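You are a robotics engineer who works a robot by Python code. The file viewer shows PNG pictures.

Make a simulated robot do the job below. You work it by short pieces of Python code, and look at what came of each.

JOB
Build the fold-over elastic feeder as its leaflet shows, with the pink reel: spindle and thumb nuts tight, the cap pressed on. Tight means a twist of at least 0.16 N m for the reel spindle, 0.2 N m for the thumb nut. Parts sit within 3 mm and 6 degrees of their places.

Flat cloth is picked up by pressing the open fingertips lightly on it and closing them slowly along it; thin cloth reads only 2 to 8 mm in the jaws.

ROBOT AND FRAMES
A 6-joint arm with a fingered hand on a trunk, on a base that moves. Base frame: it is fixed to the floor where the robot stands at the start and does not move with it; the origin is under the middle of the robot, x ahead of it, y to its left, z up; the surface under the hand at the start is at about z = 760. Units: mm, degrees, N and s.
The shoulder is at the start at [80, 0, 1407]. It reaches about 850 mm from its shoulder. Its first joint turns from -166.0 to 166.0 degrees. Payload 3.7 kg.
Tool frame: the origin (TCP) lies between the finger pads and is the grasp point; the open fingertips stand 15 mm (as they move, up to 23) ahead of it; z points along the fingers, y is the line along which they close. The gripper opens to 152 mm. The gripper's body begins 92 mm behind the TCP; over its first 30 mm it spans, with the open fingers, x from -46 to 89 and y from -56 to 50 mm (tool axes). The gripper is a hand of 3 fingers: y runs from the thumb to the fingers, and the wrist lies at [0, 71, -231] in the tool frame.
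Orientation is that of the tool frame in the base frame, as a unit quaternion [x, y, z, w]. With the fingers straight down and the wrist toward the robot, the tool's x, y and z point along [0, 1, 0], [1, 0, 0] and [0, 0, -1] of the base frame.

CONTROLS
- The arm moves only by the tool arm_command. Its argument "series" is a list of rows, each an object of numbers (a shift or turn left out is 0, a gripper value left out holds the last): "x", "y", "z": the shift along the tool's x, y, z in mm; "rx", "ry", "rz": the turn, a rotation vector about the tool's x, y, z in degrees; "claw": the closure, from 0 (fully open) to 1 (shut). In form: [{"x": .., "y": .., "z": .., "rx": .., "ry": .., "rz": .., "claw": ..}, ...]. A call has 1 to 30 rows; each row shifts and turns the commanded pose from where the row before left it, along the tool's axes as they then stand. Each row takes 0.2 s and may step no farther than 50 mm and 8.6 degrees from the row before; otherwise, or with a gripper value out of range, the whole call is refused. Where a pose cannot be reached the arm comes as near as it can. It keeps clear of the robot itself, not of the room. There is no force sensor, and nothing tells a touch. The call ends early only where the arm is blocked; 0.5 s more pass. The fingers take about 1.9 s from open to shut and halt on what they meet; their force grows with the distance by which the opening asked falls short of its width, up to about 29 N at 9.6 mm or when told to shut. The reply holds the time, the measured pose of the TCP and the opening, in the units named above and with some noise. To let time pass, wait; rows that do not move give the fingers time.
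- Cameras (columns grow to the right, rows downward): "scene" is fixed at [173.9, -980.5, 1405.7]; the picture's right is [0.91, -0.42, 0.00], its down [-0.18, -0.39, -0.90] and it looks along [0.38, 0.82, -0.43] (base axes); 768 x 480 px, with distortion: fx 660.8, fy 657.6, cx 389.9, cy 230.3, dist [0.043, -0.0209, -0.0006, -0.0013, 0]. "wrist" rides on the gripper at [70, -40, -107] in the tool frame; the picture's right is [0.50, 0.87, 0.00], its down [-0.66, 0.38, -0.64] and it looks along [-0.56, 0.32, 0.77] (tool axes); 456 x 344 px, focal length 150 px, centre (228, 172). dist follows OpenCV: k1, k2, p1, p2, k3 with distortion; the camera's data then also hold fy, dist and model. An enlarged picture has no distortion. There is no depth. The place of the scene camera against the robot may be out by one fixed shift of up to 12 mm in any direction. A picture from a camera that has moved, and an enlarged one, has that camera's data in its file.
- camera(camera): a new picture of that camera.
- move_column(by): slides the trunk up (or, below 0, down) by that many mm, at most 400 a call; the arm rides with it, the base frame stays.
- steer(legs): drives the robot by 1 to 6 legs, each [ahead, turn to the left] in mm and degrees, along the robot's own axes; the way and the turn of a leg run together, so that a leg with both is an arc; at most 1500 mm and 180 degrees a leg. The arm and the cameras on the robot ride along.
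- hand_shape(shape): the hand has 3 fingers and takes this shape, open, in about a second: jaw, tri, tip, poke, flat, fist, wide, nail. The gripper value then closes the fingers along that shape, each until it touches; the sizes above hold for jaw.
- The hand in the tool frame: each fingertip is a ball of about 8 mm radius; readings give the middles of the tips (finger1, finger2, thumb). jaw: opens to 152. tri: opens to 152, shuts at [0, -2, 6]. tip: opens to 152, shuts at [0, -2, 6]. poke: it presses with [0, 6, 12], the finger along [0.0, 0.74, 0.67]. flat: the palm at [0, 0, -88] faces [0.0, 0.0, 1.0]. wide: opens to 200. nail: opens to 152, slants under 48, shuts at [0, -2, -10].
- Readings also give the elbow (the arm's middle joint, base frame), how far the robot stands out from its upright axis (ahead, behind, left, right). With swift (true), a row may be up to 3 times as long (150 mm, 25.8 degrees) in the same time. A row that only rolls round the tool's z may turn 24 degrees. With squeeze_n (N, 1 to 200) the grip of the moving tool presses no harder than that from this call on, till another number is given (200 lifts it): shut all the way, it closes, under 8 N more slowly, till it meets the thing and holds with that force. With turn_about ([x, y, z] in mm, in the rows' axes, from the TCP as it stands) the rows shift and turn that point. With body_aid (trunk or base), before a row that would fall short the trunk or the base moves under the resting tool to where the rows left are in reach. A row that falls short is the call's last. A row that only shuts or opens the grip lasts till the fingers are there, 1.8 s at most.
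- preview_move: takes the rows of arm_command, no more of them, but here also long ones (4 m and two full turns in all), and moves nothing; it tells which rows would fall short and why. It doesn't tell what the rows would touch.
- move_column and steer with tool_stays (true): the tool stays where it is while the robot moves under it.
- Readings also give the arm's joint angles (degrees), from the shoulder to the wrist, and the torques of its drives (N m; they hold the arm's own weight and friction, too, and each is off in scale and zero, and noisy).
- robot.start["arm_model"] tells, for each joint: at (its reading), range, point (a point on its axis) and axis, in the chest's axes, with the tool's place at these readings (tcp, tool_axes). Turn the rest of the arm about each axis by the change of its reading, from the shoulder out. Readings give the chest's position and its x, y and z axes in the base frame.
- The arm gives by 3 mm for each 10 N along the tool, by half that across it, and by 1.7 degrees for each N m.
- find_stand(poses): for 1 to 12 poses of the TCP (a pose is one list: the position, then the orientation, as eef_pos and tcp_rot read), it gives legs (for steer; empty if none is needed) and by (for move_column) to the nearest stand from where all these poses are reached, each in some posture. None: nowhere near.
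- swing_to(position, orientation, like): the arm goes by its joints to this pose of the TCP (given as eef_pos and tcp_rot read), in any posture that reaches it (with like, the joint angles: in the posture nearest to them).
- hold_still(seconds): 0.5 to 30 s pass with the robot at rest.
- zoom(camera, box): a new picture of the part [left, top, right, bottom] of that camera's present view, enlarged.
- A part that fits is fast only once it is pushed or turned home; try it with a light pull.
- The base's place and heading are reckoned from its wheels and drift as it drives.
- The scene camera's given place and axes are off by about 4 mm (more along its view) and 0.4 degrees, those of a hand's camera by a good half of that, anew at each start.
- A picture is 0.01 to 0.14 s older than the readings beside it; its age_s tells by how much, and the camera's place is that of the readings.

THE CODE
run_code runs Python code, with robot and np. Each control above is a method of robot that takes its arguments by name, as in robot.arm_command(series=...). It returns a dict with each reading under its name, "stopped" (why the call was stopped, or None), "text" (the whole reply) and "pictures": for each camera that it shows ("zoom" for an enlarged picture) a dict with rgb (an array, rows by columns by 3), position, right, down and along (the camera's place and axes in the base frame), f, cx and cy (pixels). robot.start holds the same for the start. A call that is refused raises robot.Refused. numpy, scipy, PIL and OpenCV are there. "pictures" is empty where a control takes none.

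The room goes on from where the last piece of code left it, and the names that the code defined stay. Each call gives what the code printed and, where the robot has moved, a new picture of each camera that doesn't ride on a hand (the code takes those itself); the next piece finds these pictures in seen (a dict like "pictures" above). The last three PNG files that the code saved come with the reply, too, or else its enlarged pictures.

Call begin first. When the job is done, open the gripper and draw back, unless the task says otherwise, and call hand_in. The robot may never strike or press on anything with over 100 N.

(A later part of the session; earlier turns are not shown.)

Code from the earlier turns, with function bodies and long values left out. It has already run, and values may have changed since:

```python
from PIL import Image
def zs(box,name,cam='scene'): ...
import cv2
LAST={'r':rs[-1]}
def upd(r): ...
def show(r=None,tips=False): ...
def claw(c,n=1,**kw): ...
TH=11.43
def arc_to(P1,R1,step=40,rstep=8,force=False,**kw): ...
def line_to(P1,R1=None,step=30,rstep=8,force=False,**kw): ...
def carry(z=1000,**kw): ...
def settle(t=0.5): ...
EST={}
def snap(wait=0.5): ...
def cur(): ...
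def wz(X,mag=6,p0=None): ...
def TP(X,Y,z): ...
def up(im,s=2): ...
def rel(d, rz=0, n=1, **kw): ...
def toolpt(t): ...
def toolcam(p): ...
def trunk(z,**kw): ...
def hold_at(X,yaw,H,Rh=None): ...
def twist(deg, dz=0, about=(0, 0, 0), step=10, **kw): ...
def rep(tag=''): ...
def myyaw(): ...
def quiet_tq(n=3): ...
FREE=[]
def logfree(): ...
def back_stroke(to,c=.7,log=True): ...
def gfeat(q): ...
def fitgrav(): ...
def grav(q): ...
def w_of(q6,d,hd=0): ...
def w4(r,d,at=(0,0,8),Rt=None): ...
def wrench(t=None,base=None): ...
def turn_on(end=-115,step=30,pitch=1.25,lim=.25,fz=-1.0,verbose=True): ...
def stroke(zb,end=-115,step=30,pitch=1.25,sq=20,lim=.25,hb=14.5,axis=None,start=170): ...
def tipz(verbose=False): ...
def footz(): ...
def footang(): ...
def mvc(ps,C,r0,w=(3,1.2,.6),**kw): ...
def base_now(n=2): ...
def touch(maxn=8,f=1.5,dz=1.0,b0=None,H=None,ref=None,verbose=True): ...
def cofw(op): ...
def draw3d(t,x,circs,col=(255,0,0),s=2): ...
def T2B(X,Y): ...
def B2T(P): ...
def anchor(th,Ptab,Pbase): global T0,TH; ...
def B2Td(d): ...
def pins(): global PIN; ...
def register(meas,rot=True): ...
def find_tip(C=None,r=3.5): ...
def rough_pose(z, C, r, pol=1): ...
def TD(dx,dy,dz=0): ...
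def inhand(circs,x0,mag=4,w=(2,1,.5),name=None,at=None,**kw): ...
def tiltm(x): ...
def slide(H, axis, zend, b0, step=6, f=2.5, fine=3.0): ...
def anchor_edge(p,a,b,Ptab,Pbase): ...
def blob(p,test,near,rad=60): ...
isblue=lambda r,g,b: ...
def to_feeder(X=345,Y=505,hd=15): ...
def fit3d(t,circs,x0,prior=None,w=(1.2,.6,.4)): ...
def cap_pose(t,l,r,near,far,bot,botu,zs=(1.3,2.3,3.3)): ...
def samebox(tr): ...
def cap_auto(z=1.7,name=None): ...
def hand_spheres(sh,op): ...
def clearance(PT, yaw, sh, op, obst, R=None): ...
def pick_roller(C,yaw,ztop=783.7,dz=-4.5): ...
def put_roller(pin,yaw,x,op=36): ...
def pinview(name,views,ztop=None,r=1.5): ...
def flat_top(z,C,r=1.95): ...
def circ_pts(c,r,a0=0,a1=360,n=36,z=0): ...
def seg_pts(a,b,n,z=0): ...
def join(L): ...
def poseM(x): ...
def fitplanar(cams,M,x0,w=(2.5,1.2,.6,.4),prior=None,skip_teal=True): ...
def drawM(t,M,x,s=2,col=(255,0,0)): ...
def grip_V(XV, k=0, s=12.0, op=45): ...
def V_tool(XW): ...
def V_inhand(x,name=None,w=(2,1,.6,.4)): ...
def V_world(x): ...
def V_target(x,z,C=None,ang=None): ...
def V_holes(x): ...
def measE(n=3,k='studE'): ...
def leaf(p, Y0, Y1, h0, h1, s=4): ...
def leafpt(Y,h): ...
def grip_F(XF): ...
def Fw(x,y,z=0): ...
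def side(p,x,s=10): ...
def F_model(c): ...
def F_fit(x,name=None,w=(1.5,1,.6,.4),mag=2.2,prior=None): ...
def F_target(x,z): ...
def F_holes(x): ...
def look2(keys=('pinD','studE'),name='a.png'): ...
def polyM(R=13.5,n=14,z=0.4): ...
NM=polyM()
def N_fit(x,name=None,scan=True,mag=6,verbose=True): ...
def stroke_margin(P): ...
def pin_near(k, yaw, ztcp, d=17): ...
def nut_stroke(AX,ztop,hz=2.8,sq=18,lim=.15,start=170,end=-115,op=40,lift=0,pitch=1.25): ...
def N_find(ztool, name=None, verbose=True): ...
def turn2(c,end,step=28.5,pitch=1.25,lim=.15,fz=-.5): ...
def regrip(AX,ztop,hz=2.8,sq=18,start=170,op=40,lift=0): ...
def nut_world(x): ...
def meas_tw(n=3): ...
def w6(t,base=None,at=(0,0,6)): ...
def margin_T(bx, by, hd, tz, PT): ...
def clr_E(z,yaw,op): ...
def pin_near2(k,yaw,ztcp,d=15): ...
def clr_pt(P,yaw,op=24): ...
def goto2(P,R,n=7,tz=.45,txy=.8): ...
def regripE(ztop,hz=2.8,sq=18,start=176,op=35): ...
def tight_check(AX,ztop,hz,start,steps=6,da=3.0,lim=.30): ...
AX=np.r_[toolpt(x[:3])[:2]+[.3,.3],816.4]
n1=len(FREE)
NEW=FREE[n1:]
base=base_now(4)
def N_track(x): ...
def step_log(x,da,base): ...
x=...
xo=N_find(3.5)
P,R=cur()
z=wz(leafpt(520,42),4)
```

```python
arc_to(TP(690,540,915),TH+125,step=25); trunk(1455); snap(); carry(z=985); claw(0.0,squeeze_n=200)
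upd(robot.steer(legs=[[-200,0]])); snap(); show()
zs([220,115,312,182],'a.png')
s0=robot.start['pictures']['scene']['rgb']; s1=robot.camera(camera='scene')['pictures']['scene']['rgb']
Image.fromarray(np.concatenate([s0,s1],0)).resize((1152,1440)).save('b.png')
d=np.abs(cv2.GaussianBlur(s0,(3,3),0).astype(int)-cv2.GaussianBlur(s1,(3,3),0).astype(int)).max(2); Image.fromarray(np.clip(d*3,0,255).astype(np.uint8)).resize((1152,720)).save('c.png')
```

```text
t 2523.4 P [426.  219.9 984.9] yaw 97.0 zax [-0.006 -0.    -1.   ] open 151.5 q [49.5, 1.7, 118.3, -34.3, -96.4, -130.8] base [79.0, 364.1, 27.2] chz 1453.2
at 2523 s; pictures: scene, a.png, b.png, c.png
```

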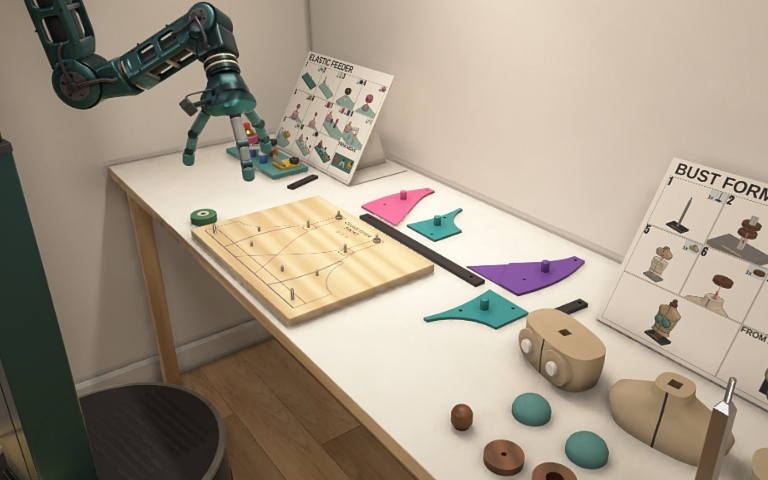

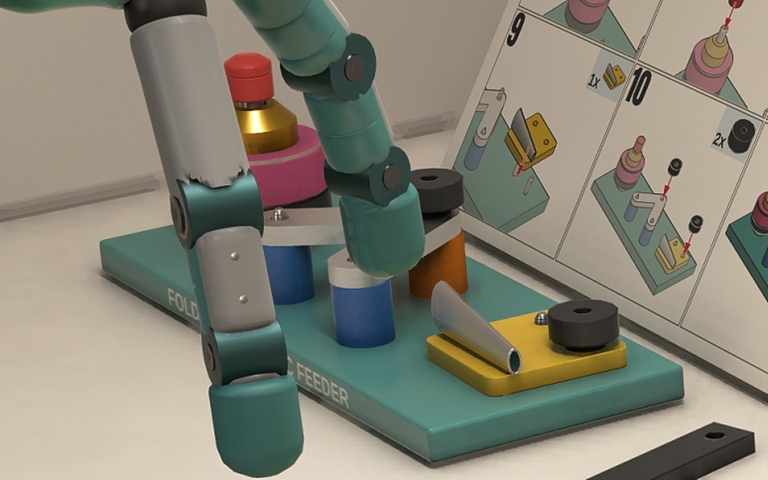

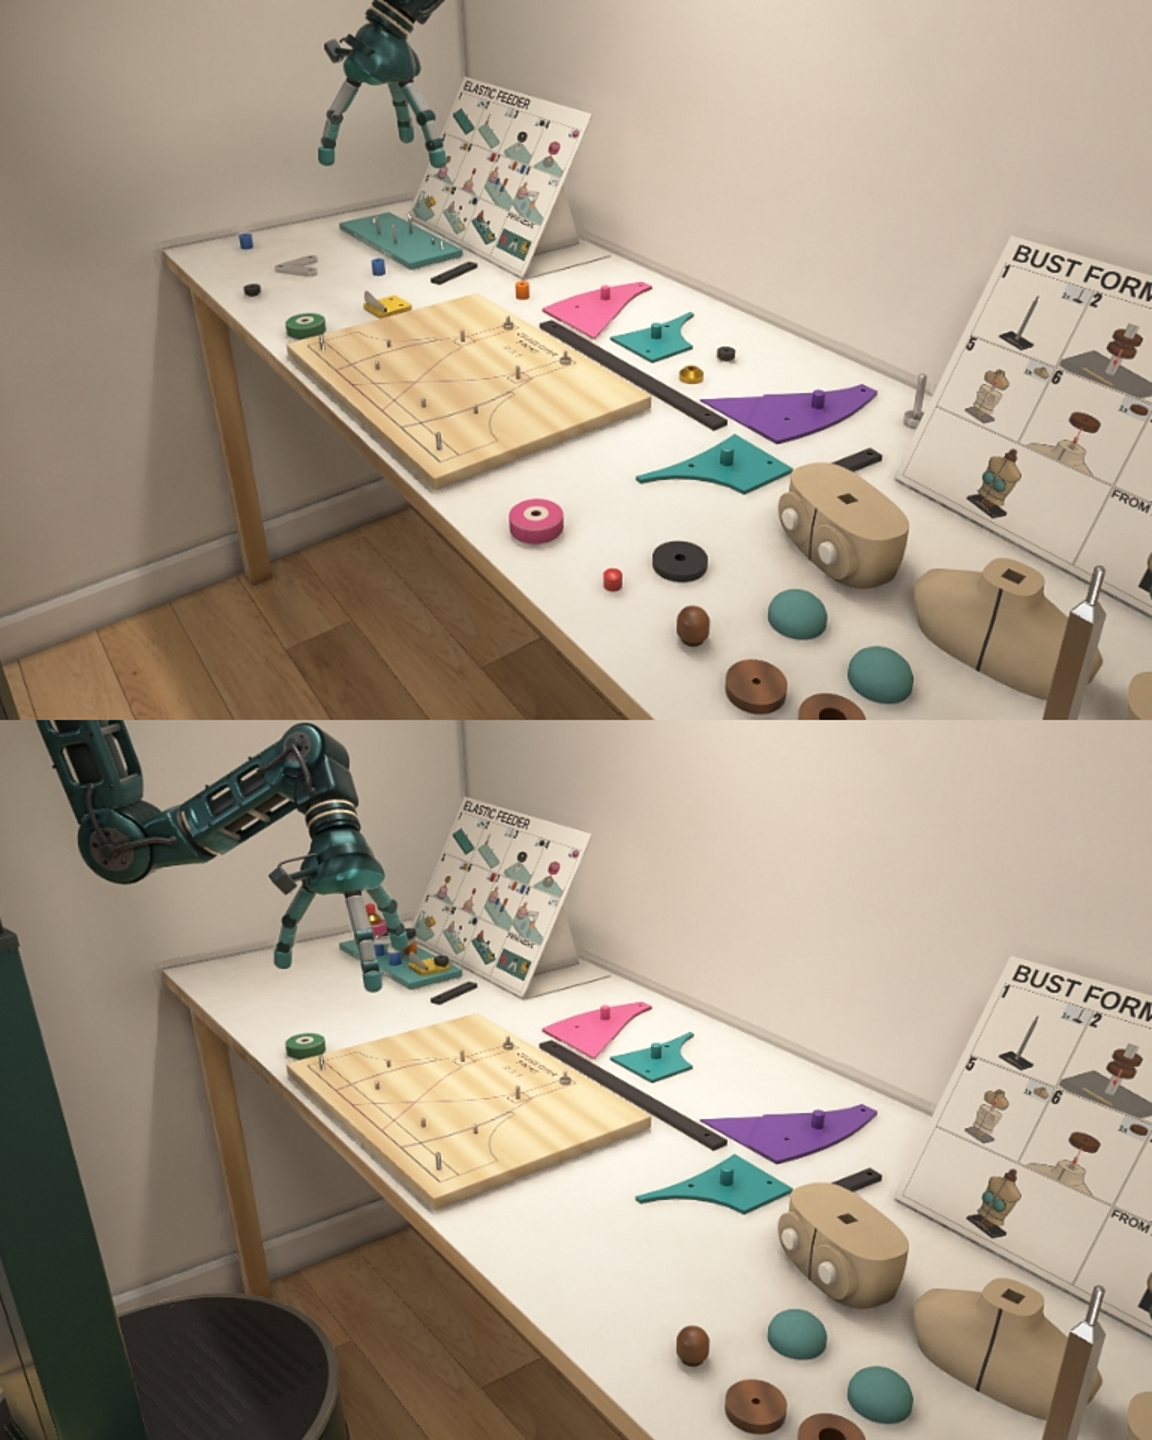

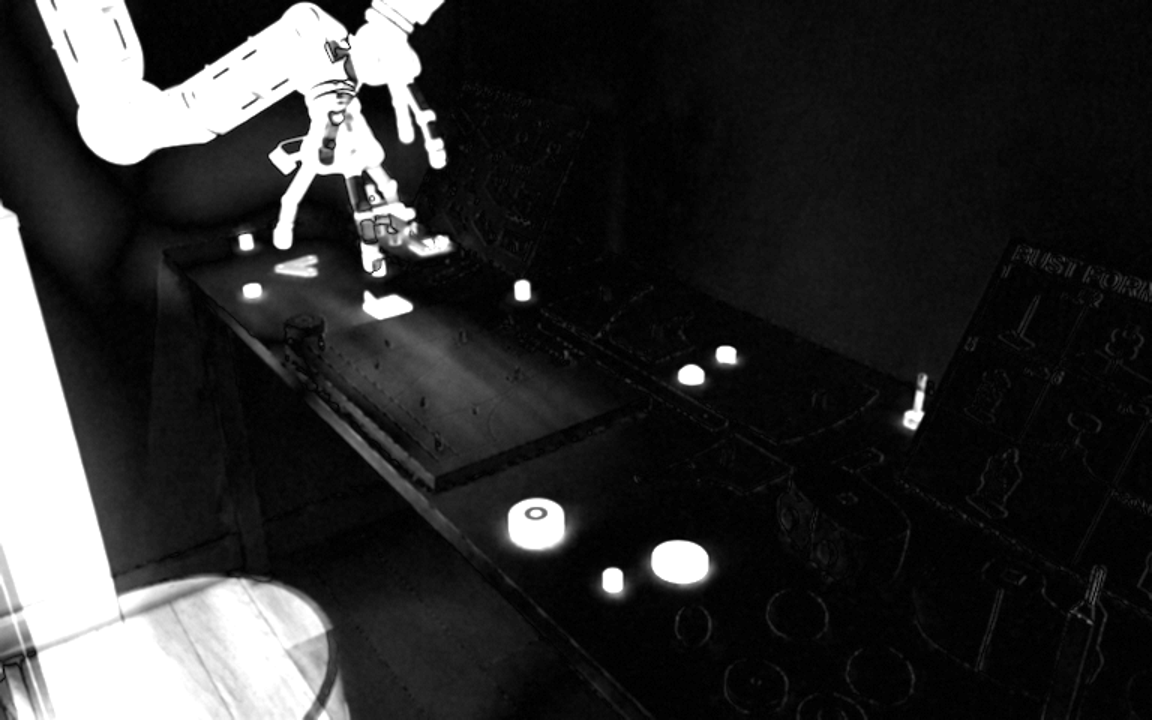

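```python
upd(robot.steer(legs=[[-120,0]])); settle(2); show(); zs([220,115,312,182],'a.png')
```

```text
t 2527.3 P [321.2 166.4 984. ] yaw 97.0 zax [-0.006 -0.    -1.   ] open 151.5 q [49.5, 1.7, 118.3, -34.3, -96.4, -130.8] base [-24.6, 310.8, 27.0] chz 1453.4
at 2527 s; pictures: scene, a.png
```

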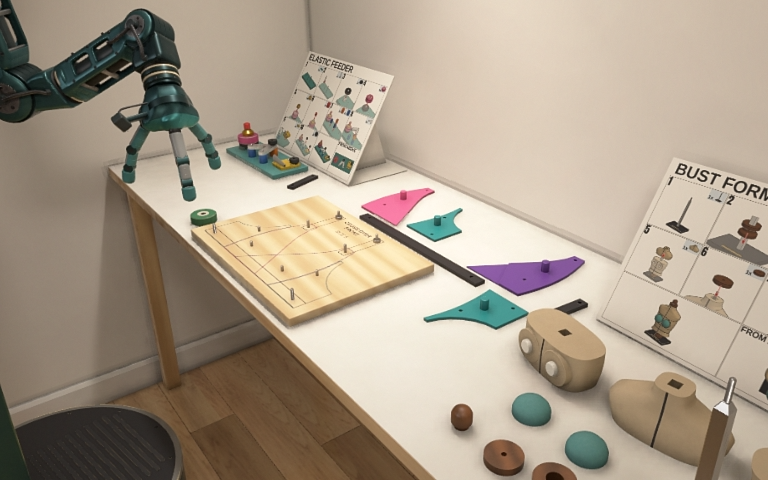

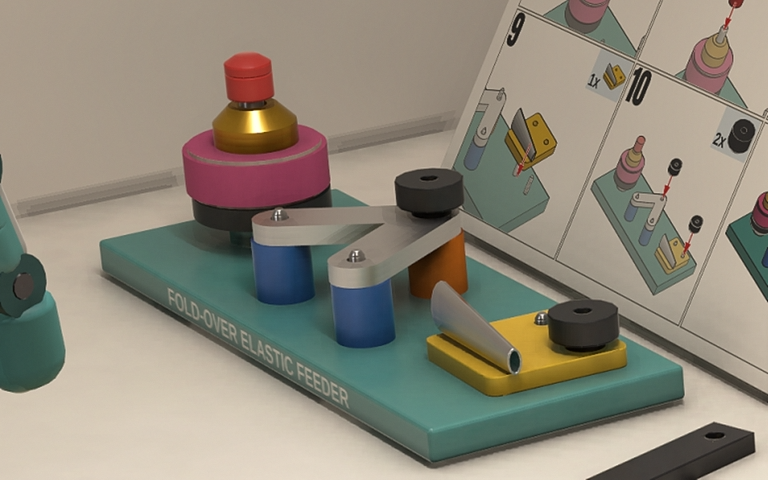

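Request:
hand_in()

```text
Handed in.
```

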